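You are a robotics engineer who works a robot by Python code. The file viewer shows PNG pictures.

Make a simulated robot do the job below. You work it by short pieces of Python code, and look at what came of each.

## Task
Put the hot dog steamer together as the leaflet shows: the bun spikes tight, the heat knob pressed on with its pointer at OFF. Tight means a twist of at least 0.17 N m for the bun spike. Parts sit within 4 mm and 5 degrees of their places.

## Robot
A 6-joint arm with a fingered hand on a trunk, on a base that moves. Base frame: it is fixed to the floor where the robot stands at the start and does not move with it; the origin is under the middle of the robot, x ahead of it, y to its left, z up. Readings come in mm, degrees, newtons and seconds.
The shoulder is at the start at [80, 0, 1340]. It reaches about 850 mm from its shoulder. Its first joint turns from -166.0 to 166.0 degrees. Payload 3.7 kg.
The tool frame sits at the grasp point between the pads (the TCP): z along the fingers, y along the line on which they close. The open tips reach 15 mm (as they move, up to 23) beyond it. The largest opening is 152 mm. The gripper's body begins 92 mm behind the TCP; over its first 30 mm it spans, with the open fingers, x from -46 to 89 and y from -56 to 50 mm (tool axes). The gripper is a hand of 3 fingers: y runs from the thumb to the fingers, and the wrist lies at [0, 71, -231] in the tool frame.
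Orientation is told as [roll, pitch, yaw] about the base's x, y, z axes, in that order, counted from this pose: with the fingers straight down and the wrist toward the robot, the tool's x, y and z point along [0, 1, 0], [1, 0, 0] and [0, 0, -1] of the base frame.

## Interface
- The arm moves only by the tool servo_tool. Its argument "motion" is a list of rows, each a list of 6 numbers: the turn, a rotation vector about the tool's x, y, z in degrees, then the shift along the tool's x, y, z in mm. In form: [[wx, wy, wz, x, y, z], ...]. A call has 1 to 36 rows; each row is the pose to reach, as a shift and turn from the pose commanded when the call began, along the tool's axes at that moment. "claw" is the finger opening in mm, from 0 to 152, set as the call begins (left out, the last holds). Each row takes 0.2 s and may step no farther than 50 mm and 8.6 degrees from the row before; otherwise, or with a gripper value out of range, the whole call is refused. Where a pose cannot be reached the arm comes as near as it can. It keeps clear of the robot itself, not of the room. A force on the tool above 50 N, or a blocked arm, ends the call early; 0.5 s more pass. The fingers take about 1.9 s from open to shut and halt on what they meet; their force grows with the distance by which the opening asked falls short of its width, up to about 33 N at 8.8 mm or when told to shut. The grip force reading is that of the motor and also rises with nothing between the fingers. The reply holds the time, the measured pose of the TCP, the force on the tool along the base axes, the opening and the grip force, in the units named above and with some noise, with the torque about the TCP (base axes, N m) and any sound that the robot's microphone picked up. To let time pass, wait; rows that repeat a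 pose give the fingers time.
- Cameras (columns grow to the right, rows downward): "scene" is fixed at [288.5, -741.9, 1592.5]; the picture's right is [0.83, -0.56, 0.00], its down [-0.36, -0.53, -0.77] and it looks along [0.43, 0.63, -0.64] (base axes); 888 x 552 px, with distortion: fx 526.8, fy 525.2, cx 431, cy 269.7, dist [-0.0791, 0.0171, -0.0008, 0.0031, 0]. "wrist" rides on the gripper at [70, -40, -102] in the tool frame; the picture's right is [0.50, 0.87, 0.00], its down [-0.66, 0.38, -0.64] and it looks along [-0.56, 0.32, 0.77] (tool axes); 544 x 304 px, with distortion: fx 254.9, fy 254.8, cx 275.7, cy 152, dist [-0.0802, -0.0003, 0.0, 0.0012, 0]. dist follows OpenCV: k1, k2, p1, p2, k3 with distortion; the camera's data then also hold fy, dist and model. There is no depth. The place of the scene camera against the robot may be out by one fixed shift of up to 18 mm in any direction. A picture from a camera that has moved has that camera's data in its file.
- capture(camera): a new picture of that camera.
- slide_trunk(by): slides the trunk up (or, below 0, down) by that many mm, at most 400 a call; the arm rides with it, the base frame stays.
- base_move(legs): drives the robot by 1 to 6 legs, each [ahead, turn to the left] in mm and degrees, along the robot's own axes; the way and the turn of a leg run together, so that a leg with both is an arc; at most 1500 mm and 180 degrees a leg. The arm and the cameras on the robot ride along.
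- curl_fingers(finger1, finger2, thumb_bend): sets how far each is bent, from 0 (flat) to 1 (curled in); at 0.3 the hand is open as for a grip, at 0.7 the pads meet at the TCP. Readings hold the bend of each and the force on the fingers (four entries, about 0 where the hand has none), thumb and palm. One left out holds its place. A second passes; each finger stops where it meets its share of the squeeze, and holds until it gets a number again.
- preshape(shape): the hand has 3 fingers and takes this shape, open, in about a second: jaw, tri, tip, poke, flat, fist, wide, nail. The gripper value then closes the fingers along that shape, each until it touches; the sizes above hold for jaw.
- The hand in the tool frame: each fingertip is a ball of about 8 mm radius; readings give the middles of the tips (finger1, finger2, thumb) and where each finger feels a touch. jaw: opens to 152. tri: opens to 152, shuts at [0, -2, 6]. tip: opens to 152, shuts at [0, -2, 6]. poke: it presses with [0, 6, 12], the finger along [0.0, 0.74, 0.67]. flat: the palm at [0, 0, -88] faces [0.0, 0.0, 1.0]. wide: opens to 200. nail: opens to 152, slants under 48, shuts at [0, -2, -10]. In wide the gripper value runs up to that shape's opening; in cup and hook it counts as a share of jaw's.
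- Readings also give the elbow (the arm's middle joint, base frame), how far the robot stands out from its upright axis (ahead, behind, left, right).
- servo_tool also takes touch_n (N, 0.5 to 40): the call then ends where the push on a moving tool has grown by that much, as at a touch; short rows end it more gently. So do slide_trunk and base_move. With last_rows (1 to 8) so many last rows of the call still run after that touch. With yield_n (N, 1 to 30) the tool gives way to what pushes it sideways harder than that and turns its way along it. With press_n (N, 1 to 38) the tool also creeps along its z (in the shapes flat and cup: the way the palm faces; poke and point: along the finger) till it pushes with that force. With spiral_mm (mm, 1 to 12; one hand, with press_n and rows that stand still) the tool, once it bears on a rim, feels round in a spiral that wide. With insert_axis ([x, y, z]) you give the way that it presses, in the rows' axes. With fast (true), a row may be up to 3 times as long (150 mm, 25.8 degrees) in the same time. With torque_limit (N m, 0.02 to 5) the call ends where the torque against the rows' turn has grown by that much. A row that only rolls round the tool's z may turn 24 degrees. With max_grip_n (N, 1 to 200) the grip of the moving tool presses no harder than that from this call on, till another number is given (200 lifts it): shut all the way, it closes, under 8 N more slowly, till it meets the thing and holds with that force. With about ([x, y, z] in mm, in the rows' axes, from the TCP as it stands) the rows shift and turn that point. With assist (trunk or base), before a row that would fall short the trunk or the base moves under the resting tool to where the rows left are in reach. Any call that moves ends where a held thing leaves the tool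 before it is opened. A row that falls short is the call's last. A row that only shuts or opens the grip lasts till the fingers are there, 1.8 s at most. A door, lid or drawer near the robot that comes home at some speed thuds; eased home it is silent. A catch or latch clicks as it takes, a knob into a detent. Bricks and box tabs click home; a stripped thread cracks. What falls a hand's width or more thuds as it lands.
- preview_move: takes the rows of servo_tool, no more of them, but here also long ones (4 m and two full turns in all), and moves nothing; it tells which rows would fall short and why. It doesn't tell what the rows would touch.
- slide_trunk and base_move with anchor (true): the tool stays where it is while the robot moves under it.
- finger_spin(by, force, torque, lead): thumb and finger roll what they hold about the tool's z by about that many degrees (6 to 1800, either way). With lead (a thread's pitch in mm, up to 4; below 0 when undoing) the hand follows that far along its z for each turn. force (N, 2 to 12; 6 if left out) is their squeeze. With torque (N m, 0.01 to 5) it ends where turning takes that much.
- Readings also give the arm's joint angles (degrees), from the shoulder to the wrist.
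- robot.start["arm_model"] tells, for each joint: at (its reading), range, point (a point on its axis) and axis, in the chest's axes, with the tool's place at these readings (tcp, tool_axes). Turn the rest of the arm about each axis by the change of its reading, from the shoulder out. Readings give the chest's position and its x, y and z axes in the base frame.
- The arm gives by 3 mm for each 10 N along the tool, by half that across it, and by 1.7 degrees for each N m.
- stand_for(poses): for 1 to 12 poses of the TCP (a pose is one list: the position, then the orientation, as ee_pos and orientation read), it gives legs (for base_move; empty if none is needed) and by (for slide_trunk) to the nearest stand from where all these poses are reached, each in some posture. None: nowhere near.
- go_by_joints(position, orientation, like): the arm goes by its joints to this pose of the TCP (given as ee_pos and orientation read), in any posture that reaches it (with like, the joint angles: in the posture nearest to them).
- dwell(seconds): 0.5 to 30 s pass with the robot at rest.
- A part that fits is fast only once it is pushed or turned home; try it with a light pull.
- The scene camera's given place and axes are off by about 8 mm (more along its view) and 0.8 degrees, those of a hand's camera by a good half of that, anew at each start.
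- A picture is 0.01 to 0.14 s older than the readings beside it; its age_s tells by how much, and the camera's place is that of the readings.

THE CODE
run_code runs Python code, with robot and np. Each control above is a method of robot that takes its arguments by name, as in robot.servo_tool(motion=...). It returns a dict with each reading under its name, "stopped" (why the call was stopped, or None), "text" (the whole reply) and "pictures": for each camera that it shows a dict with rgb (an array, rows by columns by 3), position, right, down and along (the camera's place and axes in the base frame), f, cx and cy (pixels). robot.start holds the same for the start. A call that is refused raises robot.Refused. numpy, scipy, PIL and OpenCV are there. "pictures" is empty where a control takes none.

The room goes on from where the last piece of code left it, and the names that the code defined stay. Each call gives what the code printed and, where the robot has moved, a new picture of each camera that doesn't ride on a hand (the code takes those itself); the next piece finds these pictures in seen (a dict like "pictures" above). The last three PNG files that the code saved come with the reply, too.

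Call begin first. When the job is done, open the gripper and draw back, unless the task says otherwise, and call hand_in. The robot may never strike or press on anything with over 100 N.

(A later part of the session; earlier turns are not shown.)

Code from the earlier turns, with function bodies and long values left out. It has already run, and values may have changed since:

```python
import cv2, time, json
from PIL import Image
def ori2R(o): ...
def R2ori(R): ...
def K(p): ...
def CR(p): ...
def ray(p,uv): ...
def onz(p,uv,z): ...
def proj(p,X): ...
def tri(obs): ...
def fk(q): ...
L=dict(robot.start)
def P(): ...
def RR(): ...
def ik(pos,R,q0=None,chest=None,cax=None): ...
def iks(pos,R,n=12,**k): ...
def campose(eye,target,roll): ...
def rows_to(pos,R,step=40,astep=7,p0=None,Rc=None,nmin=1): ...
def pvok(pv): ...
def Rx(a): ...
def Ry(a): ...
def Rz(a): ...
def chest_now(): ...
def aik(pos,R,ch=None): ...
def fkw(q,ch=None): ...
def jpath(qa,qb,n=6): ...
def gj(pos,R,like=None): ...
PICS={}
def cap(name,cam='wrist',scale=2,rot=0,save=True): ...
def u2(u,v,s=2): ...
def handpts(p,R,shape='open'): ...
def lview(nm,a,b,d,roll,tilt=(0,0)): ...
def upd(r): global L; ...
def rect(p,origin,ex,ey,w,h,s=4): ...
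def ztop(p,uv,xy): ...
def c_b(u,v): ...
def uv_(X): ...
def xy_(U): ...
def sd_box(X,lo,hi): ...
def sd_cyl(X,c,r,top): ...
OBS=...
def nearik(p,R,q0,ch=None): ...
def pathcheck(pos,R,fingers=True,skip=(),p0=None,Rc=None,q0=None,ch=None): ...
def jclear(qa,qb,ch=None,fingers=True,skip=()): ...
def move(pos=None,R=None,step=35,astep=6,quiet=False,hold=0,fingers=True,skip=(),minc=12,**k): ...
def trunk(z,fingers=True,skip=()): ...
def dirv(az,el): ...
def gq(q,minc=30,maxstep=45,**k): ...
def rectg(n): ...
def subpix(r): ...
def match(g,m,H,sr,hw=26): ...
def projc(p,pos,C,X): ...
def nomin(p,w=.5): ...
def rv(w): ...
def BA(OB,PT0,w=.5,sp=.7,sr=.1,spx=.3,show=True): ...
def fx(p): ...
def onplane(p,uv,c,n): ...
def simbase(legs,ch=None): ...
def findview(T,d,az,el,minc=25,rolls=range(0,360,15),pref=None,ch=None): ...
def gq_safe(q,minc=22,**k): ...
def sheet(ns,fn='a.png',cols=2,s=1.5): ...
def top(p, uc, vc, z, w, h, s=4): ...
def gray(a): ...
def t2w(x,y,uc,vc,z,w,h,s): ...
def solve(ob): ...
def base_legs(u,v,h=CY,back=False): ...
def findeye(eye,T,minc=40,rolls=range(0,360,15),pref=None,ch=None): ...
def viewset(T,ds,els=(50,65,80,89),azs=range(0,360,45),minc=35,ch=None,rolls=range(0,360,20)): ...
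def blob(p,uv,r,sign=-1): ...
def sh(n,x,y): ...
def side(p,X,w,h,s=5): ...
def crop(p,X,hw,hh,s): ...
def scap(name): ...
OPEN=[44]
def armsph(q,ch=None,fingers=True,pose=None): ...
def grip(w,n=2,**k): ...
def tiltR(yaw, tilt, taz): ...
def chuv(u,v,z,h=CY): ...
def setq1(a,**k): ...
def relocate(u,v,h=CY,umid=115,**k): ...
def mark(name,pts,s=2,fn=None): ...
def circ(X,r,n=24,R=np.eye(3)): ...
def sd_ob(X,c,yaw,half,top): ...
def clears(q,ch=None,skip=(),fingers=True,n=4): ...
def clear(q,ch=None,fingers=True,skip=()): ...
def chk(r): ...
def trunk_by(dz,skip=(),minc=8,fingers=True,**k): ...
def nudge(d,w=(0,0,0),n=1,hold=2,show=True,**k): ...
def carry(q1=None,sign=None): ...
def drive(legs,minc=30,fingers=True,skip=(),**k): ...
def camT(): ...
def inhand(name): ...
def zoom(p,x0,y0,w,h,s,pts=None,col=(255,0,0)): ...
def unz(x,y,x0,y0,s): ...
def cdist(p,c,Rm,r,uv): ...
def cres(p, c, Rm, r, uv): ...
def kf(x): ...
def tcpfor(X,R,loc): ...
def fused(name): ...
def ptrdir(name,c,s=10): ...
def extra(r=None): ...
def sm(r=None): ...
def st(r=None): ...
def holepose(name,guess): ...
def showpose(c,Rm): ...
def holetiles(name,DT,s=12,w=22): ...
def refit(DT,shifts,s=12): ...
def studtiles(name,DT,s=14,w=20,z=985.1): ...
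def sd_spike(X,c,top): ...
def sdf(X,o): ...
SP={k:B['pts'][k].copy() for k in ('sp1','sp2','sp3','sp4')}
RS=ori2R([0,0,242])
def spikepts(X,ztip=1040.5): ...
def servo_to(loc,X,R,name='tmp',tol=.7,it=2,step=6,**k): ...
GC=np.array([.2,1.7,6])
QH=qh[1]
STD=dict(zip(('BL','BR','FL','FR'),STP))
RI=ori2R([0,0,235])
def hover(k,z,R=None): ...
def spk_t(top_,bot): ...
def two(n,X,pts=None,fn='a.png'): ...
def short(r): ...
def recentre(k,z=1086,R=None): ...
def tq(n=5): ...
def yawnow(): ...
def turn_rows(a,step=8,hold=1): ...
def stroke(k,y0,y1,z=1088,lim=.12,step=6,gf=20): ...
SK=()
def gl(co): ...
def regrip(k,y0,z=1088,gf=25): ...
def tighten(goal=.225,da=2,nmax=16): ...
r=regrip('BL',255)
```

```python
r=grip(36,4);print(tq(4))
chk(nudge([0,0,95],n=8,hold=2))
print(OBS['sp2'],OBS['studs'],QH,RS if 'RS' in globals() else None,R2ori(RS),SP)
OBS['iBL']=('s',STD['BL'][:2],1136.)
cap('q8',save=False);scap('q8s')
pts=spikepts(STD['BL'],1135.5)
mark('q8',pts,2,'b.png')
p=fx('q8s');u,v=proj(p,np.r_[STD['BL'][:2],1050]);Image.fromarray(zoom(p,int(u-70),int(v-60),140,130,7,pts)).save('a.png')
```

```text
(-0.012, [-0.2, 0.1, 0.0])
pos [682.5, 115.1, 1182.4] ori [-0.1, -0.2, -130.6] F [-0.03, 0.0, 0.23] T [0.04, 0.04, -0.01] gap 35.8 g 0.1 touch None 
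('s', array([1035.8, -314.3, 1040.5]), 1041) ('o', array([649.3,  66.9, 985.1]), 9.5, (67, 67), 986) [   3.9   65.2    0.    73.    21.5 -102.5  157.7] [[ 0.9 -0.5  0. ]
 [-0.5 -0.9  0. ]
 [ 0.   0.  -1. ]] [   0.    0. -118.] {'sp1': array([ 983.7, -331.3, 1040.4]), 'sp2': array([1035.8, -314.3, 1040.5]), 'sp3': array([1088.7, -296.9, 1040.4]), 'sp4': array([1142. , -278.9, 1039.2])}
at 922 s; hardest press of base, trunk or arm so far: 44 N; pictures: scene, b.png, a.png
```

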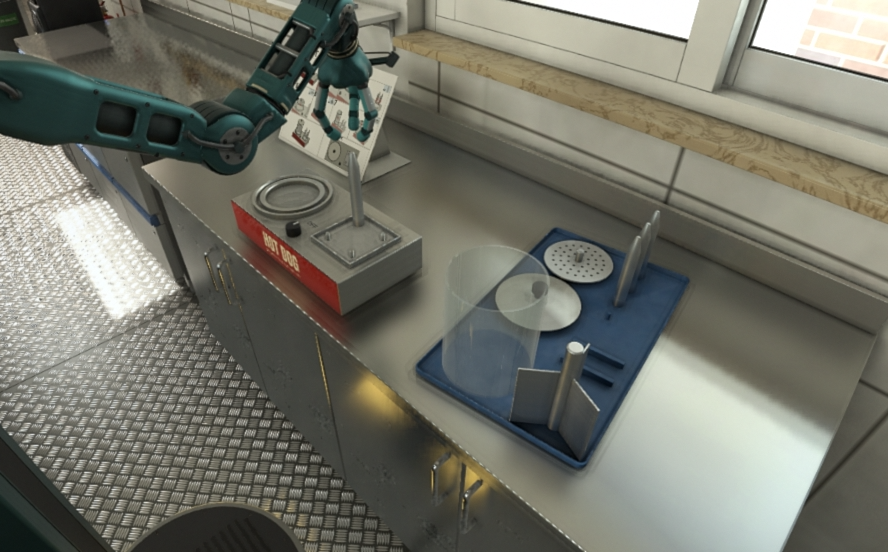

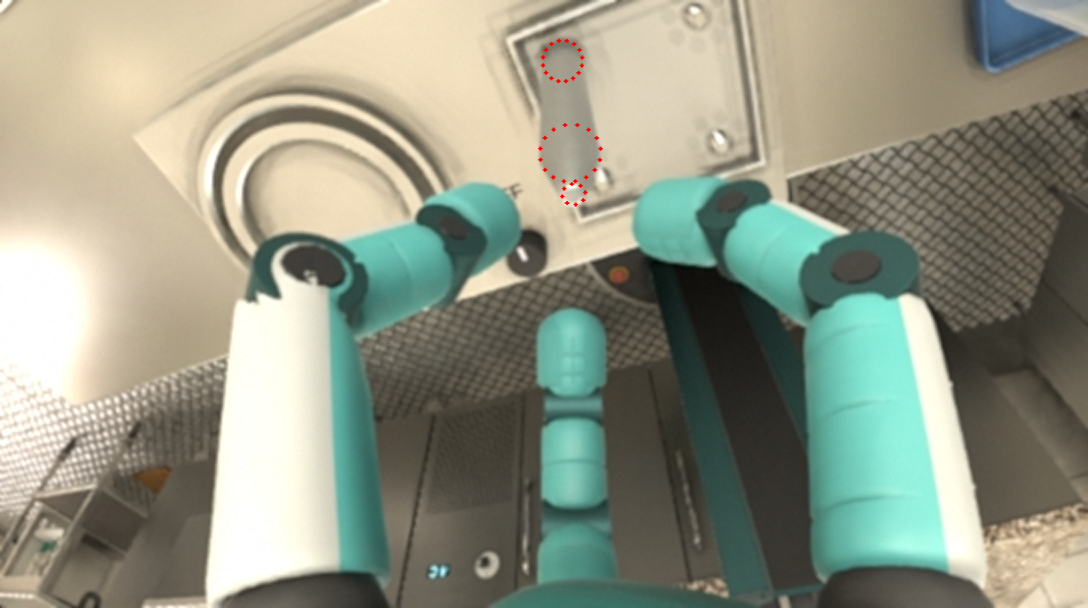

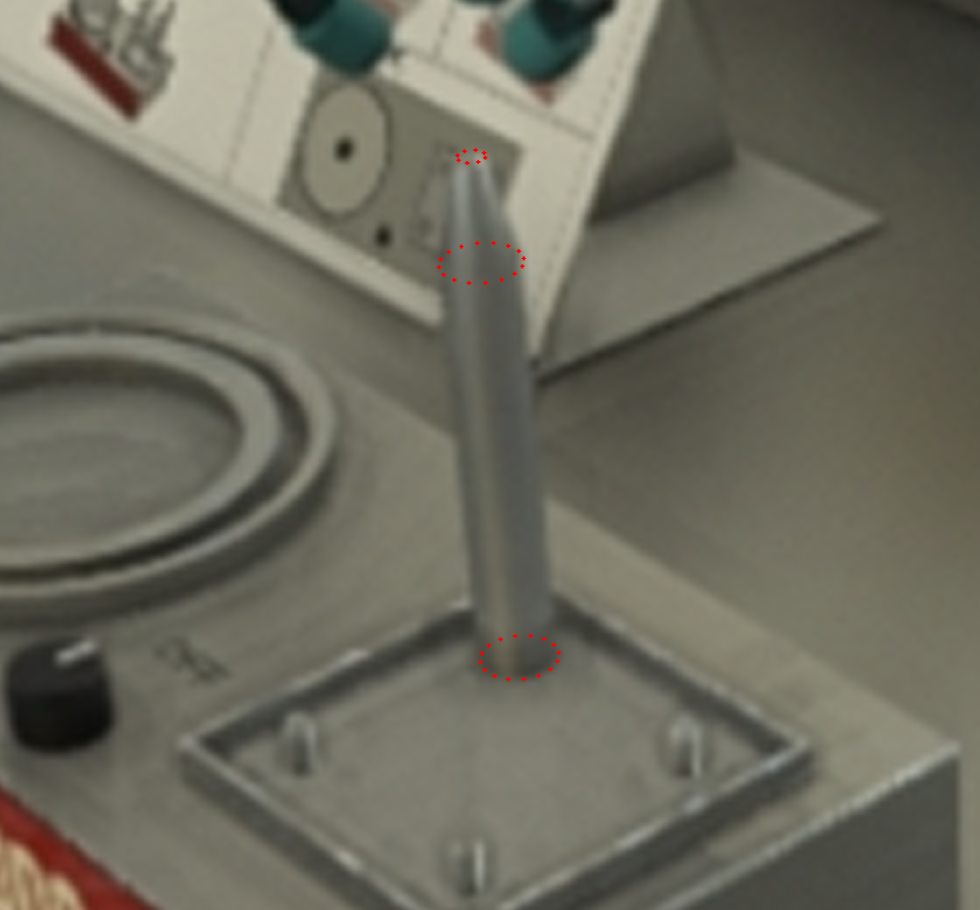

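```python
def high(q1=None):
    q=QH.copy();q[0]=L['joint angles'][0] if q1 is None else q1
    return gq(q,minc=20)
chk(nudge([0,0,60],n=4,hold=0))
high();setq1(-35);relocate(233,-520);st()
print(chest_now(),uv_(chest_now()[:3]))
```

```text
pos [682.8, 115.5, 1242.4] ori [-0.1, -0.2, -130.6] F [-0.6, -0.1, -0.5] T [-0.01, -0.01, 0.01] gap 35.8 g 0.1 touch None 
t 924.4 pos [692.7, 120.3, 1303.1] ori [-0.1, -0.3, -129.7] F [1.0, 0.0, 0.7] gap 35.8 g 0.2 q [-7.1, 65.2, 0.0, 73.1, 21.4, -102.7, 157.9] 
t 925.9 pos [532.3, 354.8, 1304.5] ori [-0.2, -0.1, -101.7] F [-0.2, 0.5, -0.7] gap 35.8 g 0.2 q [-35.2, 65.2, 0.0, 73.2, 21.4, -102.6, 158.0] 
   base [ 118.8 -526.1 1474.7] 10.7 clear (154, 'tip', 'iBL') gap 35.8 0.1
   base [ 233.4 -518.  1475.4] 13.2 clear (177, 'tip', 'iBL') gap 35.8 0.1
t 937.8 pos [753.8, 10.9, 1303.4] ori [-0.2, -0.2, -98.1] F [0.4, 0.0, -0.4] gap 35.8 g 0.1 q [-35.2, 65.2, 0.0, 73.1, 21.3, -102.8, 158.1] 
(np.float64(320.4), np.float64(-469.2), np.float64(1475.4), np.float64(13.191308023217816)) [ 233.4 -518.  1475.4]
at 938 s; hardest press of base, trunk or arm so far: 44 N; pictures: scene
```

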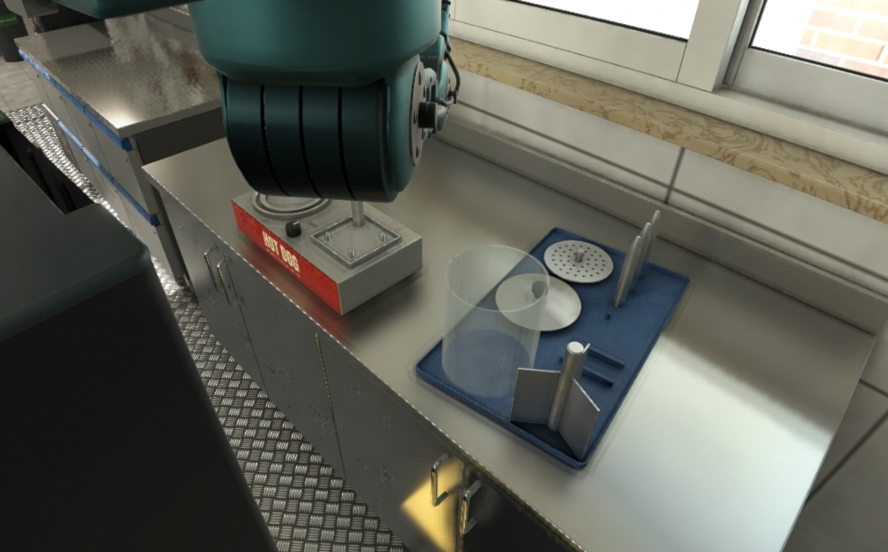

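```python
def gsearch(Xg,skip,yaws,tilts,tazs,trunks,loc=GC,op=40,mm=3,top=8):
    c=chest_now();OPEN[0]=op;res=[]
    for tz in trunks:
        ch=(c[0],c[1],tz,c[3])
        for y in yaws:
            for t in tilts:
                for ta in (tazs if t else [0]):
                    Rg=tiltR(y,t,ta);pg=tcpfor(Xg,Rg,loc)
                    for m,q in aik(pg,Rg,ch)[:2]:
                        if m>mm and q[6]>0 and q[3]>8:
                            cl=clears(q,ch,skip,n=2);res.append((t,-cl[0][0],tz,y,ta,round(m,1),cl,np.round(q)))
    res.sort(key=lambda r:(r[1]>-10,r[0],r[1]))
    for r in res[:top]: print(r)
    return res
res=gsearch(np.r_[SP['sp2'][:2],986],('sp2',),range(220,271,5),[0,1,2,3],[195],range(1200,1321,20),top=12)
```

```text
(0, -12, 1200, 235, 0, np.float64(24.0), [(12, 'finger', 'sp3'), (43, 'upper', 'glass')], array([  6.,  81.,   0.,  26.,  29., -79., 134.]))
(0, -12, 1220, 235, 0, np.float64(24.7), [(12, 'finger', 'sp3'), (49, 'cam', 'sp4')], array([  6.,  79.,   0.,  27.,  29., -77., 133.]))
(0, -12, 1240, 235, 0, np.float64(24.3), [(12, 'finger', 'sp3'), (49, 'cam', 'sp4')], array([  6.,  77.,   0.,  26.,  29., -76., 132.]))
(0, -12, 1260, 235, 0, np.float64(22.6), [(12, 'finger', 'sp3'), (49, 'cam', 'sp4')], array([  6.,  76.,   0.,  25.,  30., -73., 131.]))
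(0, -12, 1280, 235, 0, np.float64(18.9), [(12, 'finger', 'sp3'), (49, 'cam', 'sp4')], array([  6.,  75.,   0.,  21.,  30., -70., 129.]))
(1, -16, 1200, 240, 195, np.float64(23.1), [(16, 'finger', 'sp3'), (45, 'upper', 'glass')], array([  6.,  81.,   0.,  25.,  31., -80., 129.]))
(1, -16, 1220, 240, 195, np.float64(23.8), [(16, 'finger', 'sp3'), (47, 'cam', 'sp4')], array([  6.,  79.,   0.,  26.,  32., -79., 128.]))
(1, -16, 1240, 240, 195, np.float64(23.3), [(16, 'finger', 'sp3'), (47, 'cam', 'sp4')], array([  6.,  77.,   0.,  25.,  32., -77., 127.]))
(1, -16, 1260, 240, 195, np.float64(21.4), [(16, 'finger', 'sp3'), (47, 'cam', 'sp4')], array([  6.,  76.,   0.,  23.,  32., -74., 125.]))
(1, -16, 1280, 240, 195, np.float64(16.8), [(16, 'finger', 'sp3'), (47, 'cam', 'sp4')], array([  6.,  76.,   0.,  19.,  33., -71., 123.]))
(1, -16, 1280, 240, 195, np.float64(6.1), [(16, 'finger', 'sp3'), (47, 'cam', 'sp4')], array([  6.,  81.,   0.,   8.,  34., -66., 119.]))
(1, -12, 1200, 235, 195, np.float64(29.9), [(12, 'finger', 'sp3'), (28, 'upper', 'glass')], array([  6.,  78.,   0.,  32.,  29., -81., 135.]))
at 938 s; hardest press of base, trunk or arm so far: 44 N; pictures: none, as the robot has not moved
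```

```python
def above(Xg,Rg,tz,dz,loc=GC,skip=()):
    c=chest_now();ch=(c[0],c[1],tz,c[3]);pg=tcpfor(Xg,Rg,loc)
    q=[q for m,q in aik(pg,Rg,ch) if q[6]>0 and q[3]>8][0]
    setq1(q[0]);gq(q,minc=20)
    trunk_by(tz+dz-chest_now()[2],skip=skip)
grip(40,3,max_grip_n=7)
Rg=ori2R([0,0,236]);Xg=np.r_[SP['sp2'][:2],986]
above(Xg,Rg,1240,80)
servo_to(GC,Xg+[0,0,80],Rg,'u0',tol=.6);st()
pts=np.vstack([spikepts(SP[k]) for k in ('sp2','sp3','sp4')]+[circ(np.r_[SP['sp1'][:2],873],4,8)])
mark('u0',pts,2.5,'b.png');Image.fromarray(cv2.resize(PICS['u0']['rgb'],None,fx=2.5,fy=2.5,interpolation=cv2.INTER_CUBIC)).save('a.png')
```

```text
t 941.0 pos [969.9, -337.3, 1303.9] ori [-0.4, -0.1, -139.1] F [0.0, -0.1, 0.5] gap 40.0 g 0.0 q [5.8, 65.1, 0.0, 73.3, 21.5, -102.8, 158.1] 
t 943.7 pos [1035.9, -311.4, 1225.8] ori [-0.1, -0.2, -124.0] F [-0.3, 0.0, 0.7] gap 40.0 g 0.1 q [5.6, 78.4, 0.0, 22.9, 29.8, -74.5, 130.5] 
t 946.0 pos [1036.2, -312.5, 1072.5] ori [0.0, -0.1, -124.0] F [0.1, 0.3, -0.7] gap 40.0 g 0.0 q [5.6, 77.9, 0.0, 23.7, 29.8, -74.7, 130.6] 
t 947.4 pos [1038.1, -313.8, 1071.2] ori [0.0, -0.1, -124.0] F [0.1, 0.5, 0.1] gap 40.0 g 0.1 q [5.7, 79.0, 0.0, 21.2, 30.1, -73.5, 129.7]
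at 947 s; hardest press of base, trunk or arm so far: 44 N; pictures: scene, b.png, a.png
```

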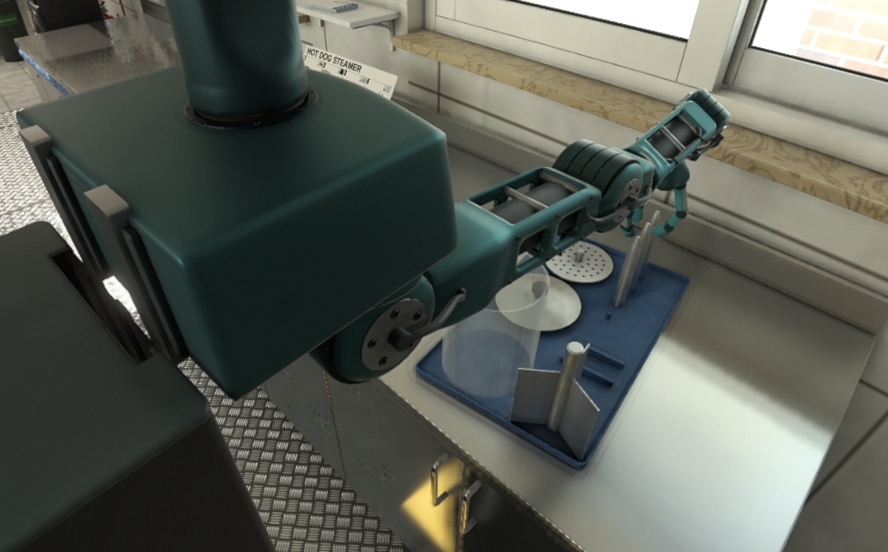

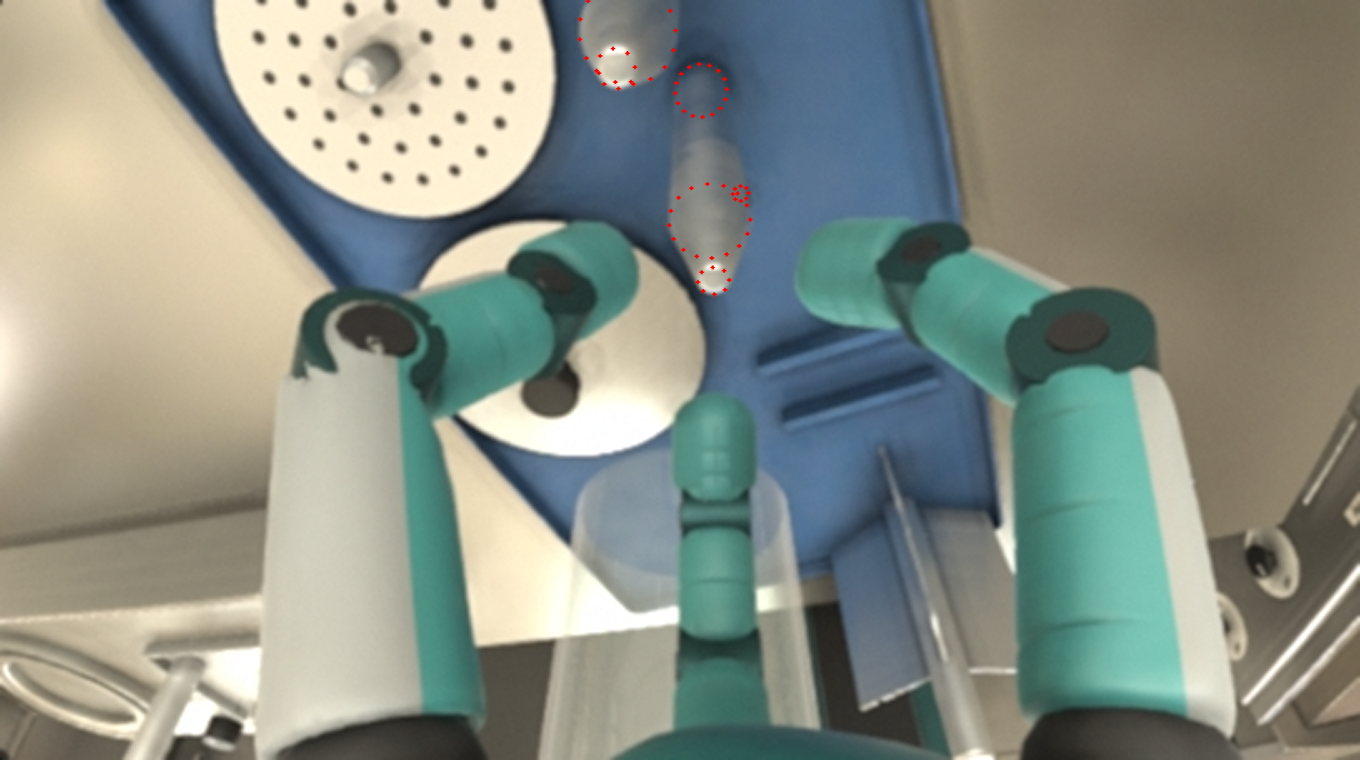

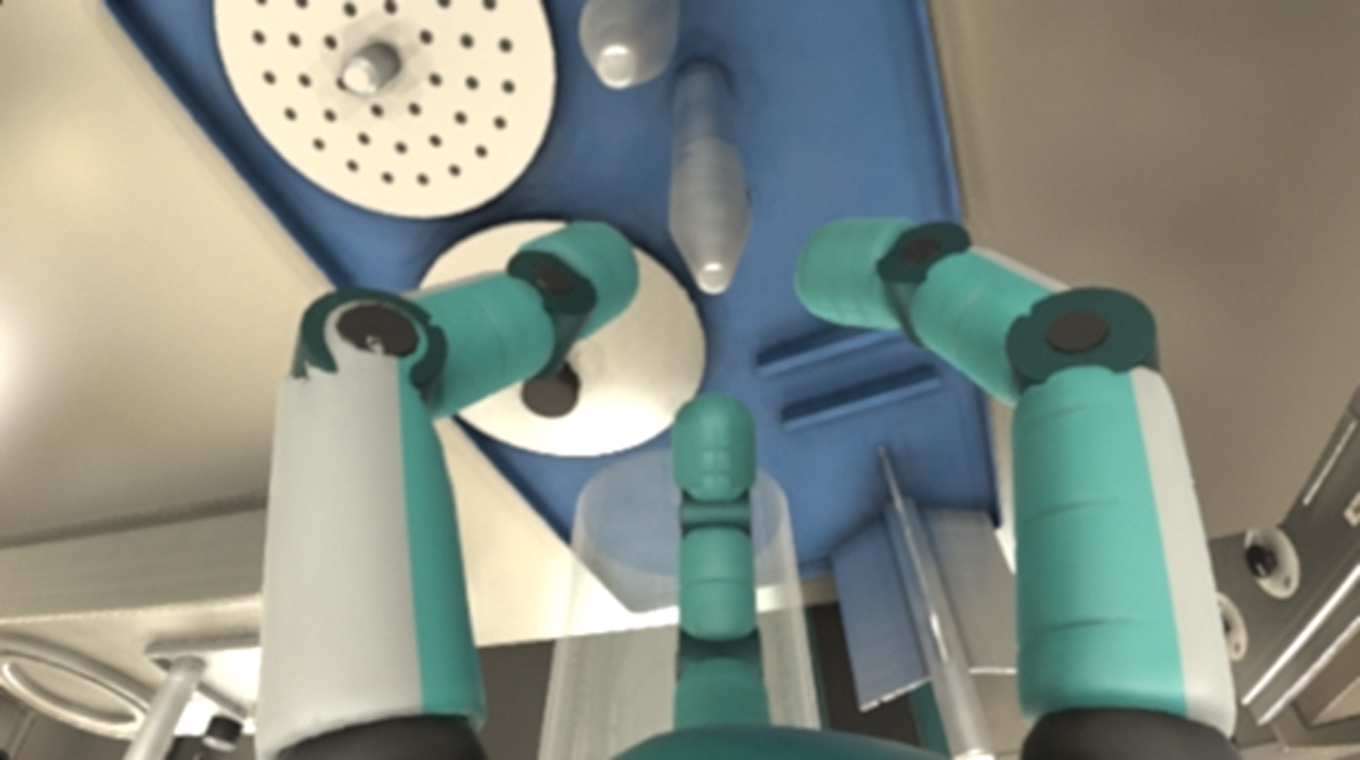

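```python
trunk_by(-79,skip=('sp2',),touch_n=4)
servo_to(GC,Xg,Rg,'u1',tol=.6);st()
r=grip(0,4,max_grip_n=7);sm(r);r=grip(0,3,max_grip_n=10);sm(r)
cap('u2',save=False)
if 15<L['finger_gap']<26:
    del OBS['sp2']
    trunk_by(12,touch_n=8);trunk_by(30,touch_n=8);print(tq(3))
cap('u3',save=False)
sheet(['u1','u2','u3'],'a.png')
```

```text
t 952.9 pos [1037.1, -314.7, 991.6] ori [0.1, 0.0, -123.9] F [0.2, -0.1, 0.0] gap 40.0 g 0.0 q [5.7, 79.2, 0.0, 21.6, 30.0, -74.0, 130.1] 
t 954.3 pos [1037.6, -314.0, 989.9] ori [0.0, 0.4, -123.9] F [-0.1, -0.9, 0.8] gap 40.0 g 0.0 q [5.9, 77.9, 0.0, 23.8, 30.3, -74.7, 130.4] 
pos [1037.5, -313.9, 989.9] ori [0.0, 0.4, -123.9] F [-0.11, 0.0, -0.1] T [0.0, -0.03, 0.0] gap 19.5 g 4.7 touch [[12.0, 6.0, 5.7], [-9.9, 6.2, 5.4], [0.8, -12.1, 5.9]] 
pos [1037.6, -313.9, 989.8] ori [-0.1, 0.4, -123.9] F [-0.14, 0.14, -0.09] T [0.03, 0.0, 0.0] gap 19.5 g 7.4 touch [[11.1, 6.2, 5.6], [-9.7, 6.7, 6.6], [0.4, -12.3, 5.0]] 
t 957.9 pos [1038.3, -313.1, 1003.0] ori [0.0, 0.4, -123.9] F [0.4, 0.6, -1.0] gap 20.6 g 9.8 q [5.8, 78.2, 0.0, 22.9, 30.4, -74.1, 130.1] 
t 960.6 pos [1038.4, -313.8, 1032.5] ori [0.0, 0.4, -123.9] F [0.4, 0.1, -1.5] gap 20.4 g 10.0 q [5.9, 78.4, 0.0, 21.6, 30.6, -73.2, 129.4] 
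(-0.01, [-0.0, -0.1, -1.9])
at 962 s; hardest press of base, trunk or arm so far: 44 N; pictures: scene, a.png
```

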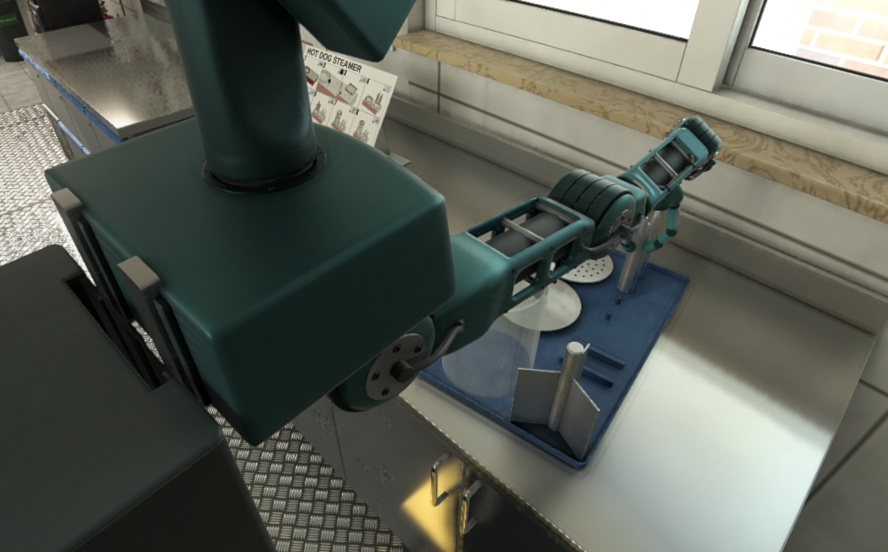

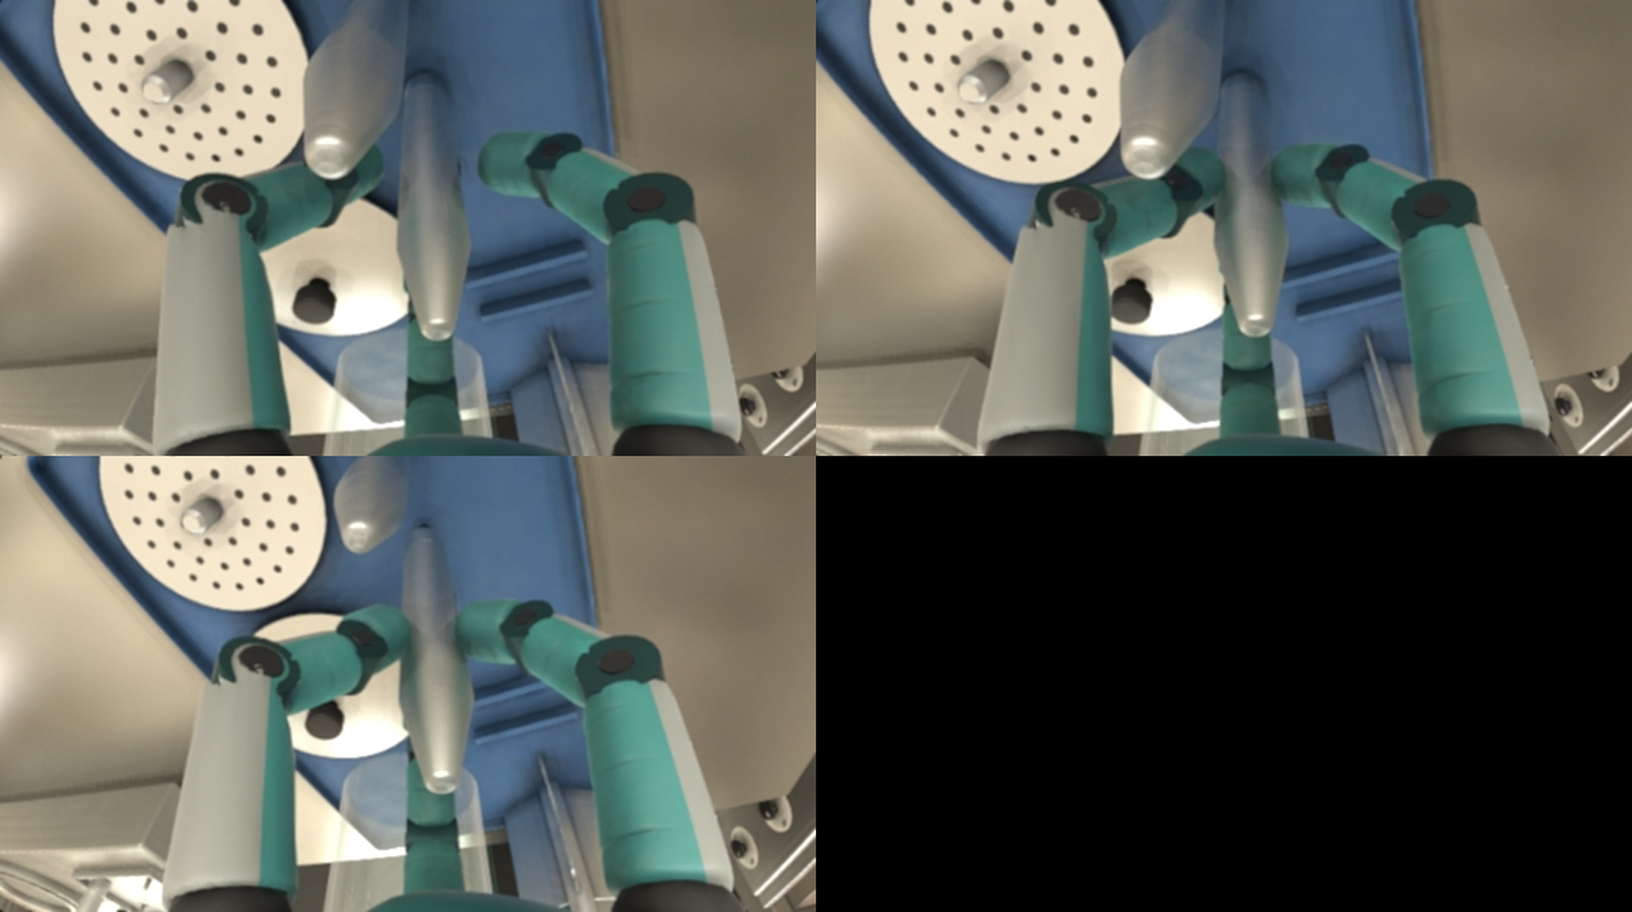

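```python
HELD=[]
_armsph=armsph
def armsph(q,ch=None,fingers=True,pose=None):
    S_=_armsph(q,ch,fingers,pose)
    if HELD:
        p,R,_=fkw(q,ch);S_=S_+[(p+R@np.array(a,float),r,'held') for a,r in HELD]
    return S_
HELD[:]=[([0,2,z],12) for z in (30,50,70,90,107)]
trunk_by(1475-chest_now()[2]);high();setq1(-35);relocate(50,-110);st()
c=chest_now()
for k in ('BR','FL','FR'):
    for y in range(205,291,10):
        Rg=ori2R([0,0,y]);OPEN[0]=34
        o=[(round(m),clears(q,c,('studs',),n=3)) for m,q in aik(tcpfor(np.r_[STD[k][:2],1082],Rg,GC),Rg,c) if q[6]>0 and q[3]>8][:1]
        print(k,y,o)
```

```text
t 964.8 pos [1037.8, -314.2, 1221.6] ori [-0.1, 0.4, -123.9] F [-1.1, 0.2, -1.9] gap 20.4 g 10.1 q [5.9, 78.4, 0.0, 22.3, 30.5, -73.8, 129.8] 
t 967.5 pos [973.1, -338.1, 1302.3] ori [0.2, -0.1, -138.8] F [-0.2, -0.1, -1.7] gap 20.4 g 9.8 q [5.8, 65.3, 0.0, 72.8, 21.3, -102.3, 157.4] 
t 969.4 pos [756.4, 10.7, 1302.3] ori [0.1, -0.2, -98.1] F [-0.3, 0.1, -1.6] gap 21.0 g 10.3 q [-35.3, 65.2, 0.0, 73.0, 21.1, -102.5, 157.8] 
   base [ 118.4 -524.3 1472.5] 13.2 clear (117, 'held', 'iBL') gap 20.1 10.0
   base [  47.2 -107.9 1472.9] 10.7 clear (48, 'held', 'iBL') gap 20.2 10.8
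t 981.6 pos [521.4, 363.0, 1303.2] ori [0.1, -0.1, -100.7] F [-0.3, -0.3, -1.7] gap 20.2 g 10.8 q [-35.2, 65.2, 0.0, 73.1, 21.2, -102.5, 157.9] 
BR 205 [(6, [(1, 'held', 'steamer'), (36, 'finger', 'iBL'), (97, 'held', 'counter')])]
BR 215 [(16, [(1, 'held', 'steamer'), (42, 'finger', 'iBL'), (97, 'held', 'counter')])]
BR 225 [(26, [(1, 'held', 'steamer'), (43, 'finger', 'iBL'), (97, 'held', 'counter')])]
BR 235 [(31, [(1, 'held', 'steamer'), (36, 'finger', 'iBL'), (97, 'held', 'counter')])]
BR 245 [(27, [(1, 'held', 'steamer'), (29, 'finger', 'iBL'), (97, 'held', 'counter')])]
BR 255 [(23, [(1, 'held', 'steamer'), (20, 'finger', 'iBL'), (97, 'held', 'counter')])]
BR 265 [(20, [(1, 'held', 'steamer'), (12, 'finger', 'iBL'), (97, 'held', 'counter')])]
BR 275 [(16, [(1, 'held', 'steamer'), (7, 'finger', 'iBL'), (97, 'held', 'counter')])]
BR 285 [(13, [(1, 'held', 'steamer'), (7, 'finger', 'iBL'), (97, 'held', 'counter')])]
FL 205 [(-5, [(1, 'held', 'steamer'), (12, 'finger', 'iBL'), (51, 'held', 'shaft')])]
FL 215 [(4, [(1, 'held', 'steamer'), (21, 'finger', 'iBL'), (51, 'held', 'shaft')])]
FL 225 [(13, [(1, 'held', 'steamer'), (30, 'finger', 'iBL'), (51, 'held', 'shaft')])]
FL 235 [(22, [(1, 'held', 'steamer'), (37, 'finger', 'iBL'), (51, 'held', 'shaft')])]
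FL 245 [(20, [(1, 'held', 'steamer'), (36, 'cam', 'iBL'), (51, 'held', 'shaft')])]
FL 255 [(17, [(1, 'held', 'steamer'), (36, 'cam', 'iBL'), (51, 'held', 'shaft')])]
FL 265 [(13, [(1, 'held', 'steamer'), (35, 'finger', 'iBL'), (51, 'held', 'shaft')])]
FL 275 [(8, [(1, 'held', 'steamer'), (28, 'finger', 'iBL'), (51, 'held', 'shaft')])]
FL 285 [(4, [(1, 'held', 'steamer'), (19, 'finger', 'iBL'), (51, 'held', 'shaft')])]
FR 205 [(3, [(1, 'held', 'steamer'), (52, 'finger', 'iBL'), (97, 'held', 'counter')])]
FR 215 [(13, [(1, 'held', 'steamer'), (45, 'finger', 'iBL'), (97, 'held', 'counter')])]
FR 225 [(21, [(1, 'held', 'steamer'), (40, 'finger', 'iBL'), (97, 'held', 'counter')])]
FR 235 [(19, [(1, 'held', 'steamer'), (39, 'finger', 'iBL'), (97, 'held', 'counter')])]
FR 245 [(16, [(1, 'held', 'steamer'), (41, 'finger', 'iBL'), (97, 'held', 'counter')])]
FR 255 [(12, [(1, 'held', 'steamer'), (46, 'finger', 'iBL'), (97, 'held', 'counter')])]
FR 265 [(7, [(1, 'held', 'steamer'), (53, 'finger', 'iBL'), (97, 'held', 'counter')])]
FR 275 [(3, [(1, 'held', 'steamer'), (47, 'cam', 'iBL'), (97, 'held', 'counter')])]
FR 285 [(-2, [(1, 'held', 'steamer'), (42, 'cam', 'iBL'), (97, 'held', 'counter')])]
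at 982 s; hardest press of base, trunk or arm so far: 44 N; pictures: scene
```

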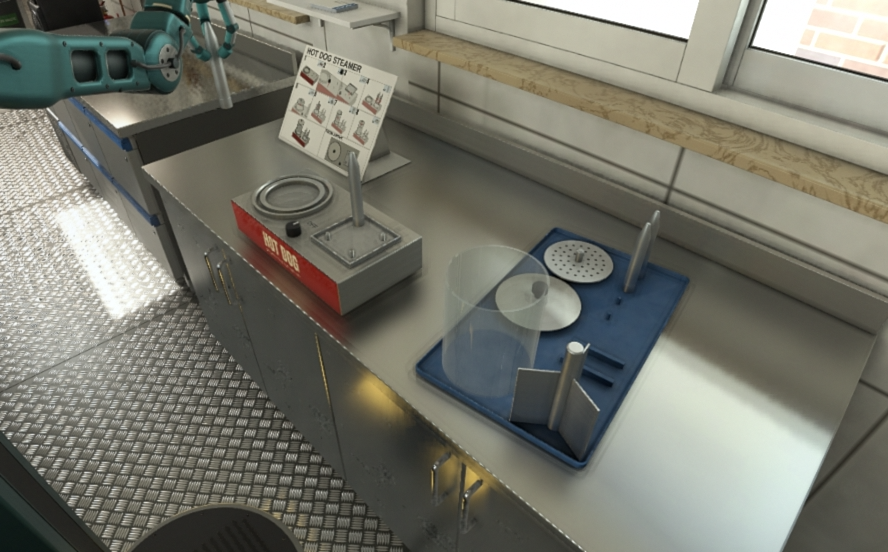

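```python
hover('BR',1024);st()
def checkhold(n,loc,top_=None):
    cap(n,save=False);scap(n+'s');pf,Rf=fused(n);bot_=pf+Rf@np.array(loc)
    tp=pf+Rf@np.array([.2,1.7,loc[2]-167.5] if top_ is None else top_);pts=spk_t(tp,bot_)
    p=fx(n);u,v=proj(p,(bot_+tp)/2);a=zoom(p,230,10,110,230,4,pts)
    p=fx(n+'s');u,v=proj(p,(bot_+tp)/2);b=zoom(p,int(u-35),int(v-52),70,115,8,pts)
    Image.fromarray(np.hstack([a,b])).save('a.png');print('bottom',bot_)
loc=[.2,1.7,117.5];checkhold('u4',loc)
```

```text
t 983.4 pos [716.1, 34.3, 1304.1] ori [-0.1, -0.3, -138.9] F [-0.2, 0.2, -1.7] gap 19.8 g 9.6 q [2.8, 65.5, 0.0, 72.4, 21.0, -102.3, 158.0] 
t 987.8 pos [694.4, 34.0, 1145.4] ori [0.1, -0.2, -125.1] F [-0.2, -0.1, -1.9] gap 19.8 g 9.9 q [3.8, 47.1, 0.0, 74.9, 28.3, -92.5, 140.9] 
bottom [ 693.4   32.1 1027.4]
at 988 s; hardest press of base, trunk or arm so far: 44 N; pictures: scene, a.png
```

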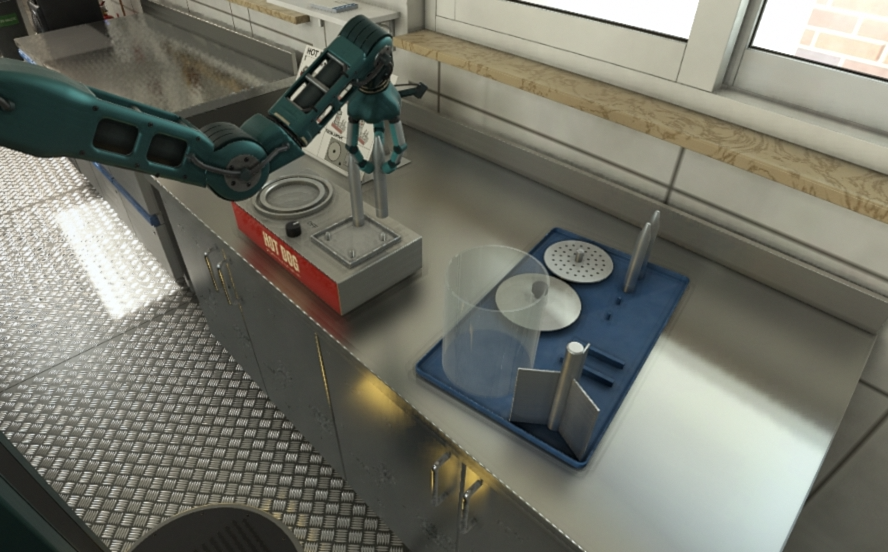

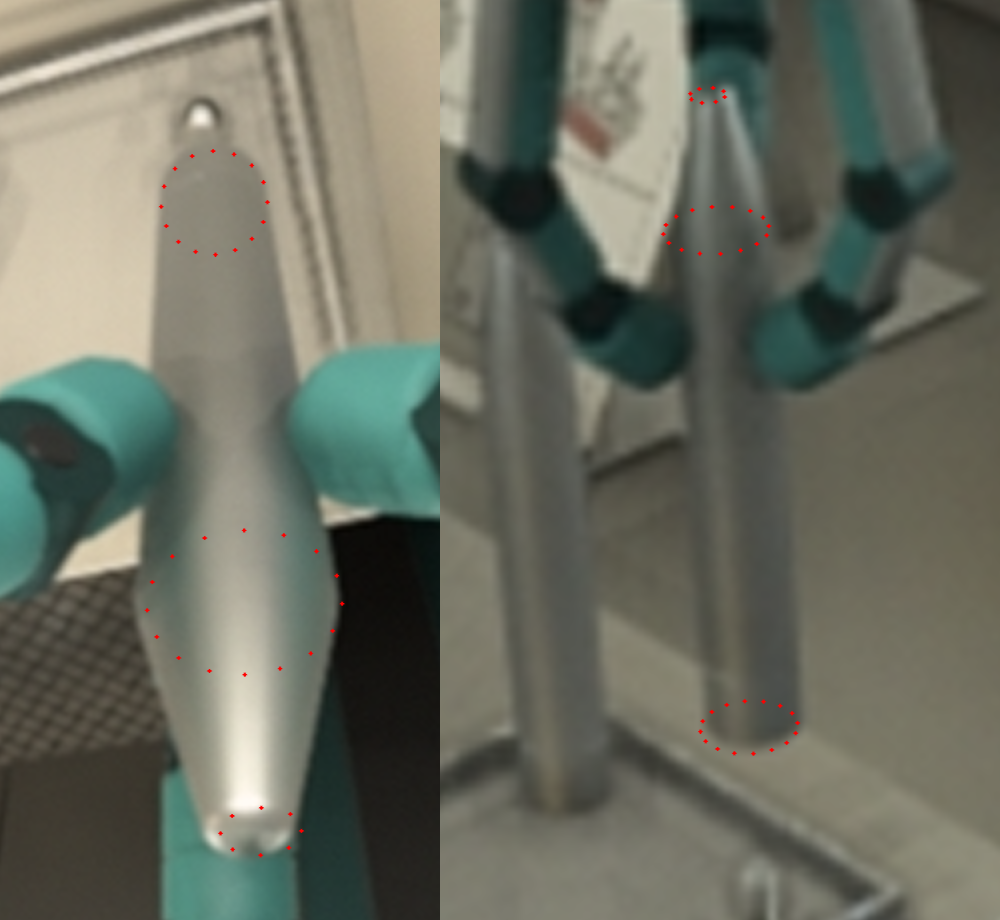

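```python
def insert(k,loc,R,n):
    servo_to(loc,np.r_[STD[k][:2],991],R,n,tol=.4,it=3)
    pf,Rf=fused(n);print('foot',pf+Rf@np.array(loc),R2ori(Rf));z0=P()[2];zb=(pf+Rf@np.array(loc))[2]
    r=nudge([0,0,-24],n=16,hold=2,touch_n=3.5)
    r=upd(robot.dwell(seconds=.6));print('foot z',round(zb+P()[2]-z0,1),r.get('mean force'))
    return zb+P()[2]-z0
zf=insert('BR',loc,RI,'u5')
cap('u6',save=False);scap('u6s');two('u6',STD['BR'],circ(np.r_[STD['BR'][:2],zf],12,16),'b.png')
```

```text
foot [695.3  33.6 990.7] [   0.    -0.3 -124.7]
pos [696.8, 35.8, 1098.1] ori [-0.1, -0.4, -124.7] F [0.1, -0.3, -1.5] T [-0.02, 0.01, 0.05] gap 20.5 g 9.9 touch [[11.4, 6.3, 5.1], [-9.4, 6.6, 6.4], [0.4, -11.9, 5.1]] ["stopped in row 9: the force on the tool changed by as much as was asked; the commanded pose now lies on the row's line, as far along as the tool got"]
foot z 981.6 [0.08, -0.03, -1.94]
at 995 s; hardest press of base, trunk or arm so far: 44 N; pictures: scene, b.png
```

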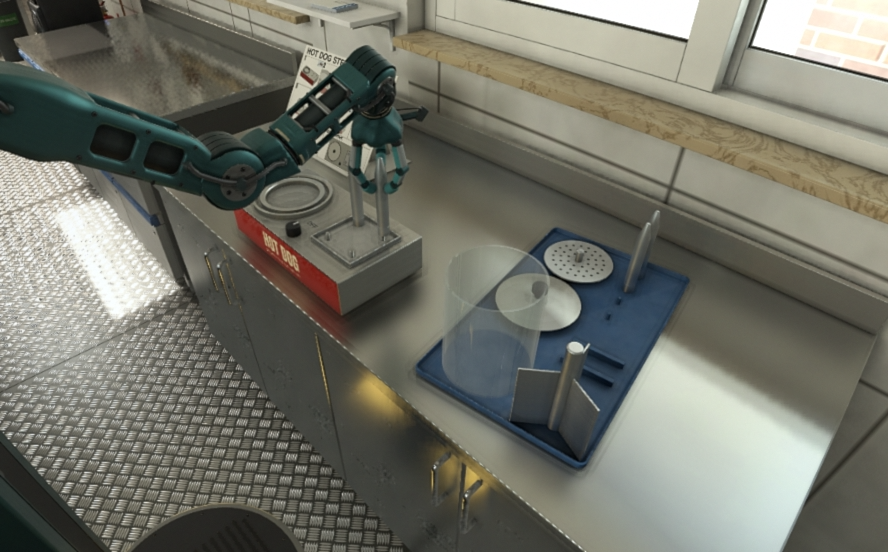

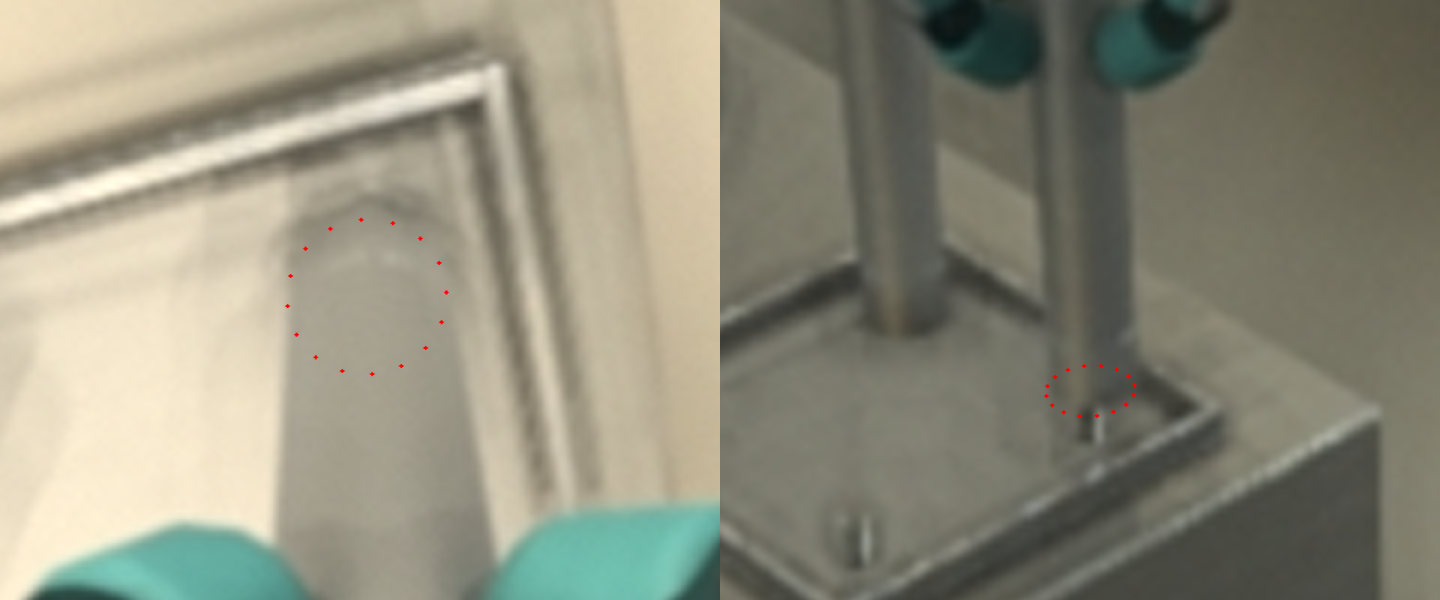

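```python
z1=P()[2]
r=upd(robot.servo_tool(motion=[[0]*6]*10,press_n=3));sm(r);print(zf+P()[2]-z1)
cap('u7',save=False);scap('u7s');two('u7',STD['BR'],circ(np.r_[STD['BR'][:2],zf+P()[2]-z1],12,16),'b.png')
```

```text
pos [695.3, 34.7, 1087.9] ori [-0.2, -0.4, -125.2] F [-0.46, 0.06, -1.56] T [0.01, 0.04, 0.01] gap 20.4 g 9.5 touch [[11.1, 5.4, 5.0], [-10.1, 7.0, 5.9], [1.3, -10.9, 4.9]] 
970.3313730810157
at 998 s; hardest press of base, trunk or arm so far: 44 N; pictures: scene, b.png
```

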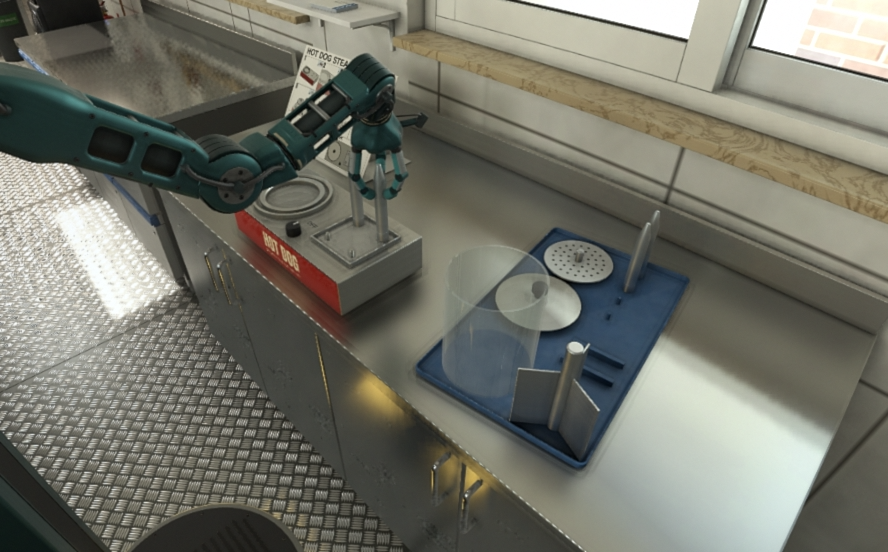

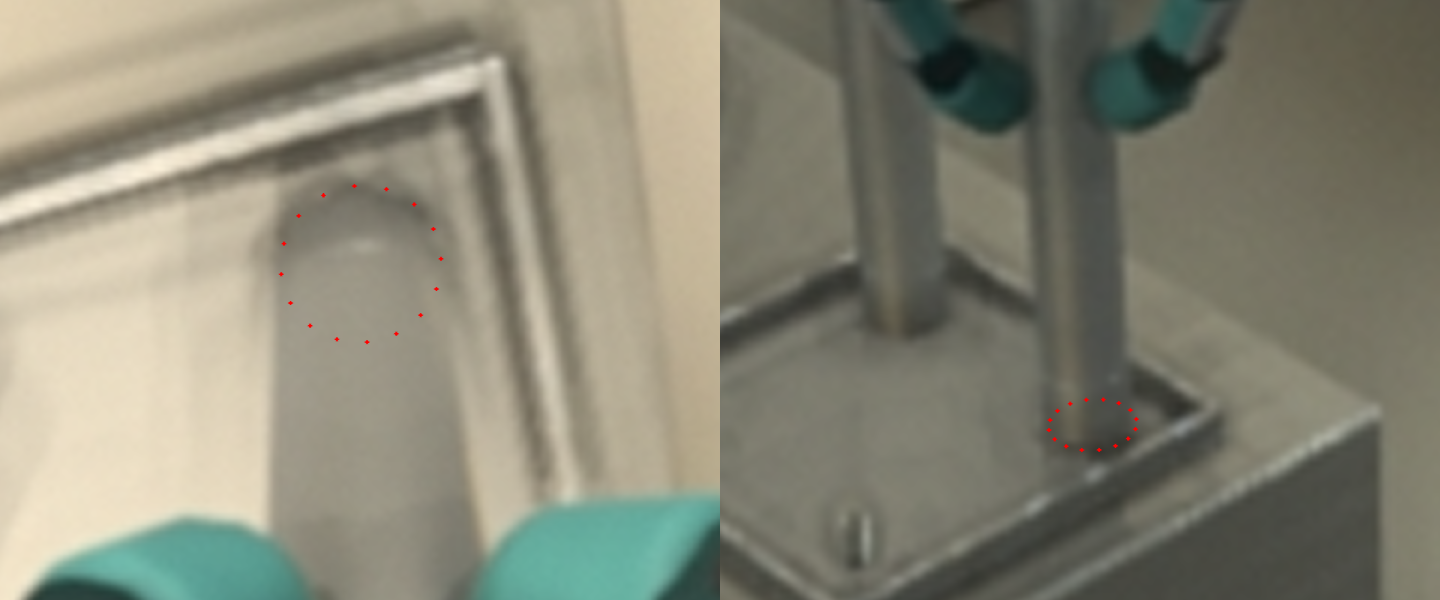

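```python
def screw(k,y0,y1,z=1090,nmax=34,lim=.1,first=True):
    HELD[:]=[];tot=0;a=y0-y1;log=[]
    if first:
        upd(robot.servo_tool(motion=[[0]*6]*6,press_n=3))
        aa=yawnow()-y1
        if aa>3:
            r=upd(robot.servo_tool(motion=turn_rows(aa,5),about=list(GC),torque_limit=lim));tot+=aa;print('first',aa,r['stopped'],r['wrist_force'])
    for i in range(nmax):
        if i%8==0: regrip(k,y0,z,gf=15)
        else:
            upd(robot.servo_tool(motion=[[0]*6]*2,claw=33));OPEN[0]=33
            chk(upd(robot.servo_tool(motion=turn_rows(-a,12,1),about=list(GC),touch_n=None) if 0 else robot.servo_tool(motion=turn_rows(-a,12,1),about=list(GC))))
            grip(0,3,max_grip_n=15)
        rows=turn_rows(a,6,1)
        r=upd(robot.servo_tool(motion=rows,about=list(GC),torque_limit=lim));d=y0-yawnow();tot+=d
        log.append((round(tot),r['wrist_torque'][2],round(np.linalg.norm(r['wrist_force'])),round(r['grasp_force'])))
        if r['stopped'] or r['wrist_torque'][2]>.12: print(r['stopped']);break
    print(log);st();return r['stopped']
s=screw('BR',256,212)
cap('u8',save=False);scap('u8s');two('u8',STD['BR'],circ(np.r_[STD['BR'][:2],968],12,16),'b.png')
```

```text
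first 22.80000000000001 None [-4.2, -0.6, 0.5]
stopped in row 4: the torque grew by the amount asked; the commanded pose is now the measured one
[(67, 0.05, 4, 15), (110, 0.02, 4, 15), (154, 0.0, 3, 15), (198, 0.05, 3, 15), (242, 0.05, 2, 15), (286, 0.05, 2, 15), (329, 0.02, 3, 10), (373, -0.01, 3, 15), (417, 0.01, 2, 15), (461, -0.01, 3, 15), (505, 0.0, 1, 15), (549, -0.01, 0, 15), (593, 0.01, 3, 15), (637, 0.01, 2, 14), (681, 0.01, 3, 15), (725, 0.01, 2, 15), (769, 0.04, 3, 11), (812, 0.02, 2, 15), (856, -0.01, 1, 10), (900, 0.03, 4, 15), (943, 0.01, 4, 15), (987, 0.02, 2, 10), (1031, 0.03, 4, 15), (1075, 0.01, 3, 15), (1119, 0.06, 2, 15), (1136, 0.04, 1, 15)]
t 1181.7 pos [696.8, 35.5, 1089.9] ori [0.1, 0.0, -121.4] F [0.1, 0.5, -0.6] gap 19.1 g 14.7 q [4.0, 44.5, 0.0, 67.6, 30.5, -85.4, 133.0] ['stopped in row 4: the torque grew by the amount asked; the commanded pose is now the measured one']
at 1182 s; hardest press of base, trunk or arm so far: 44 N; pictures: scene, b.png
```

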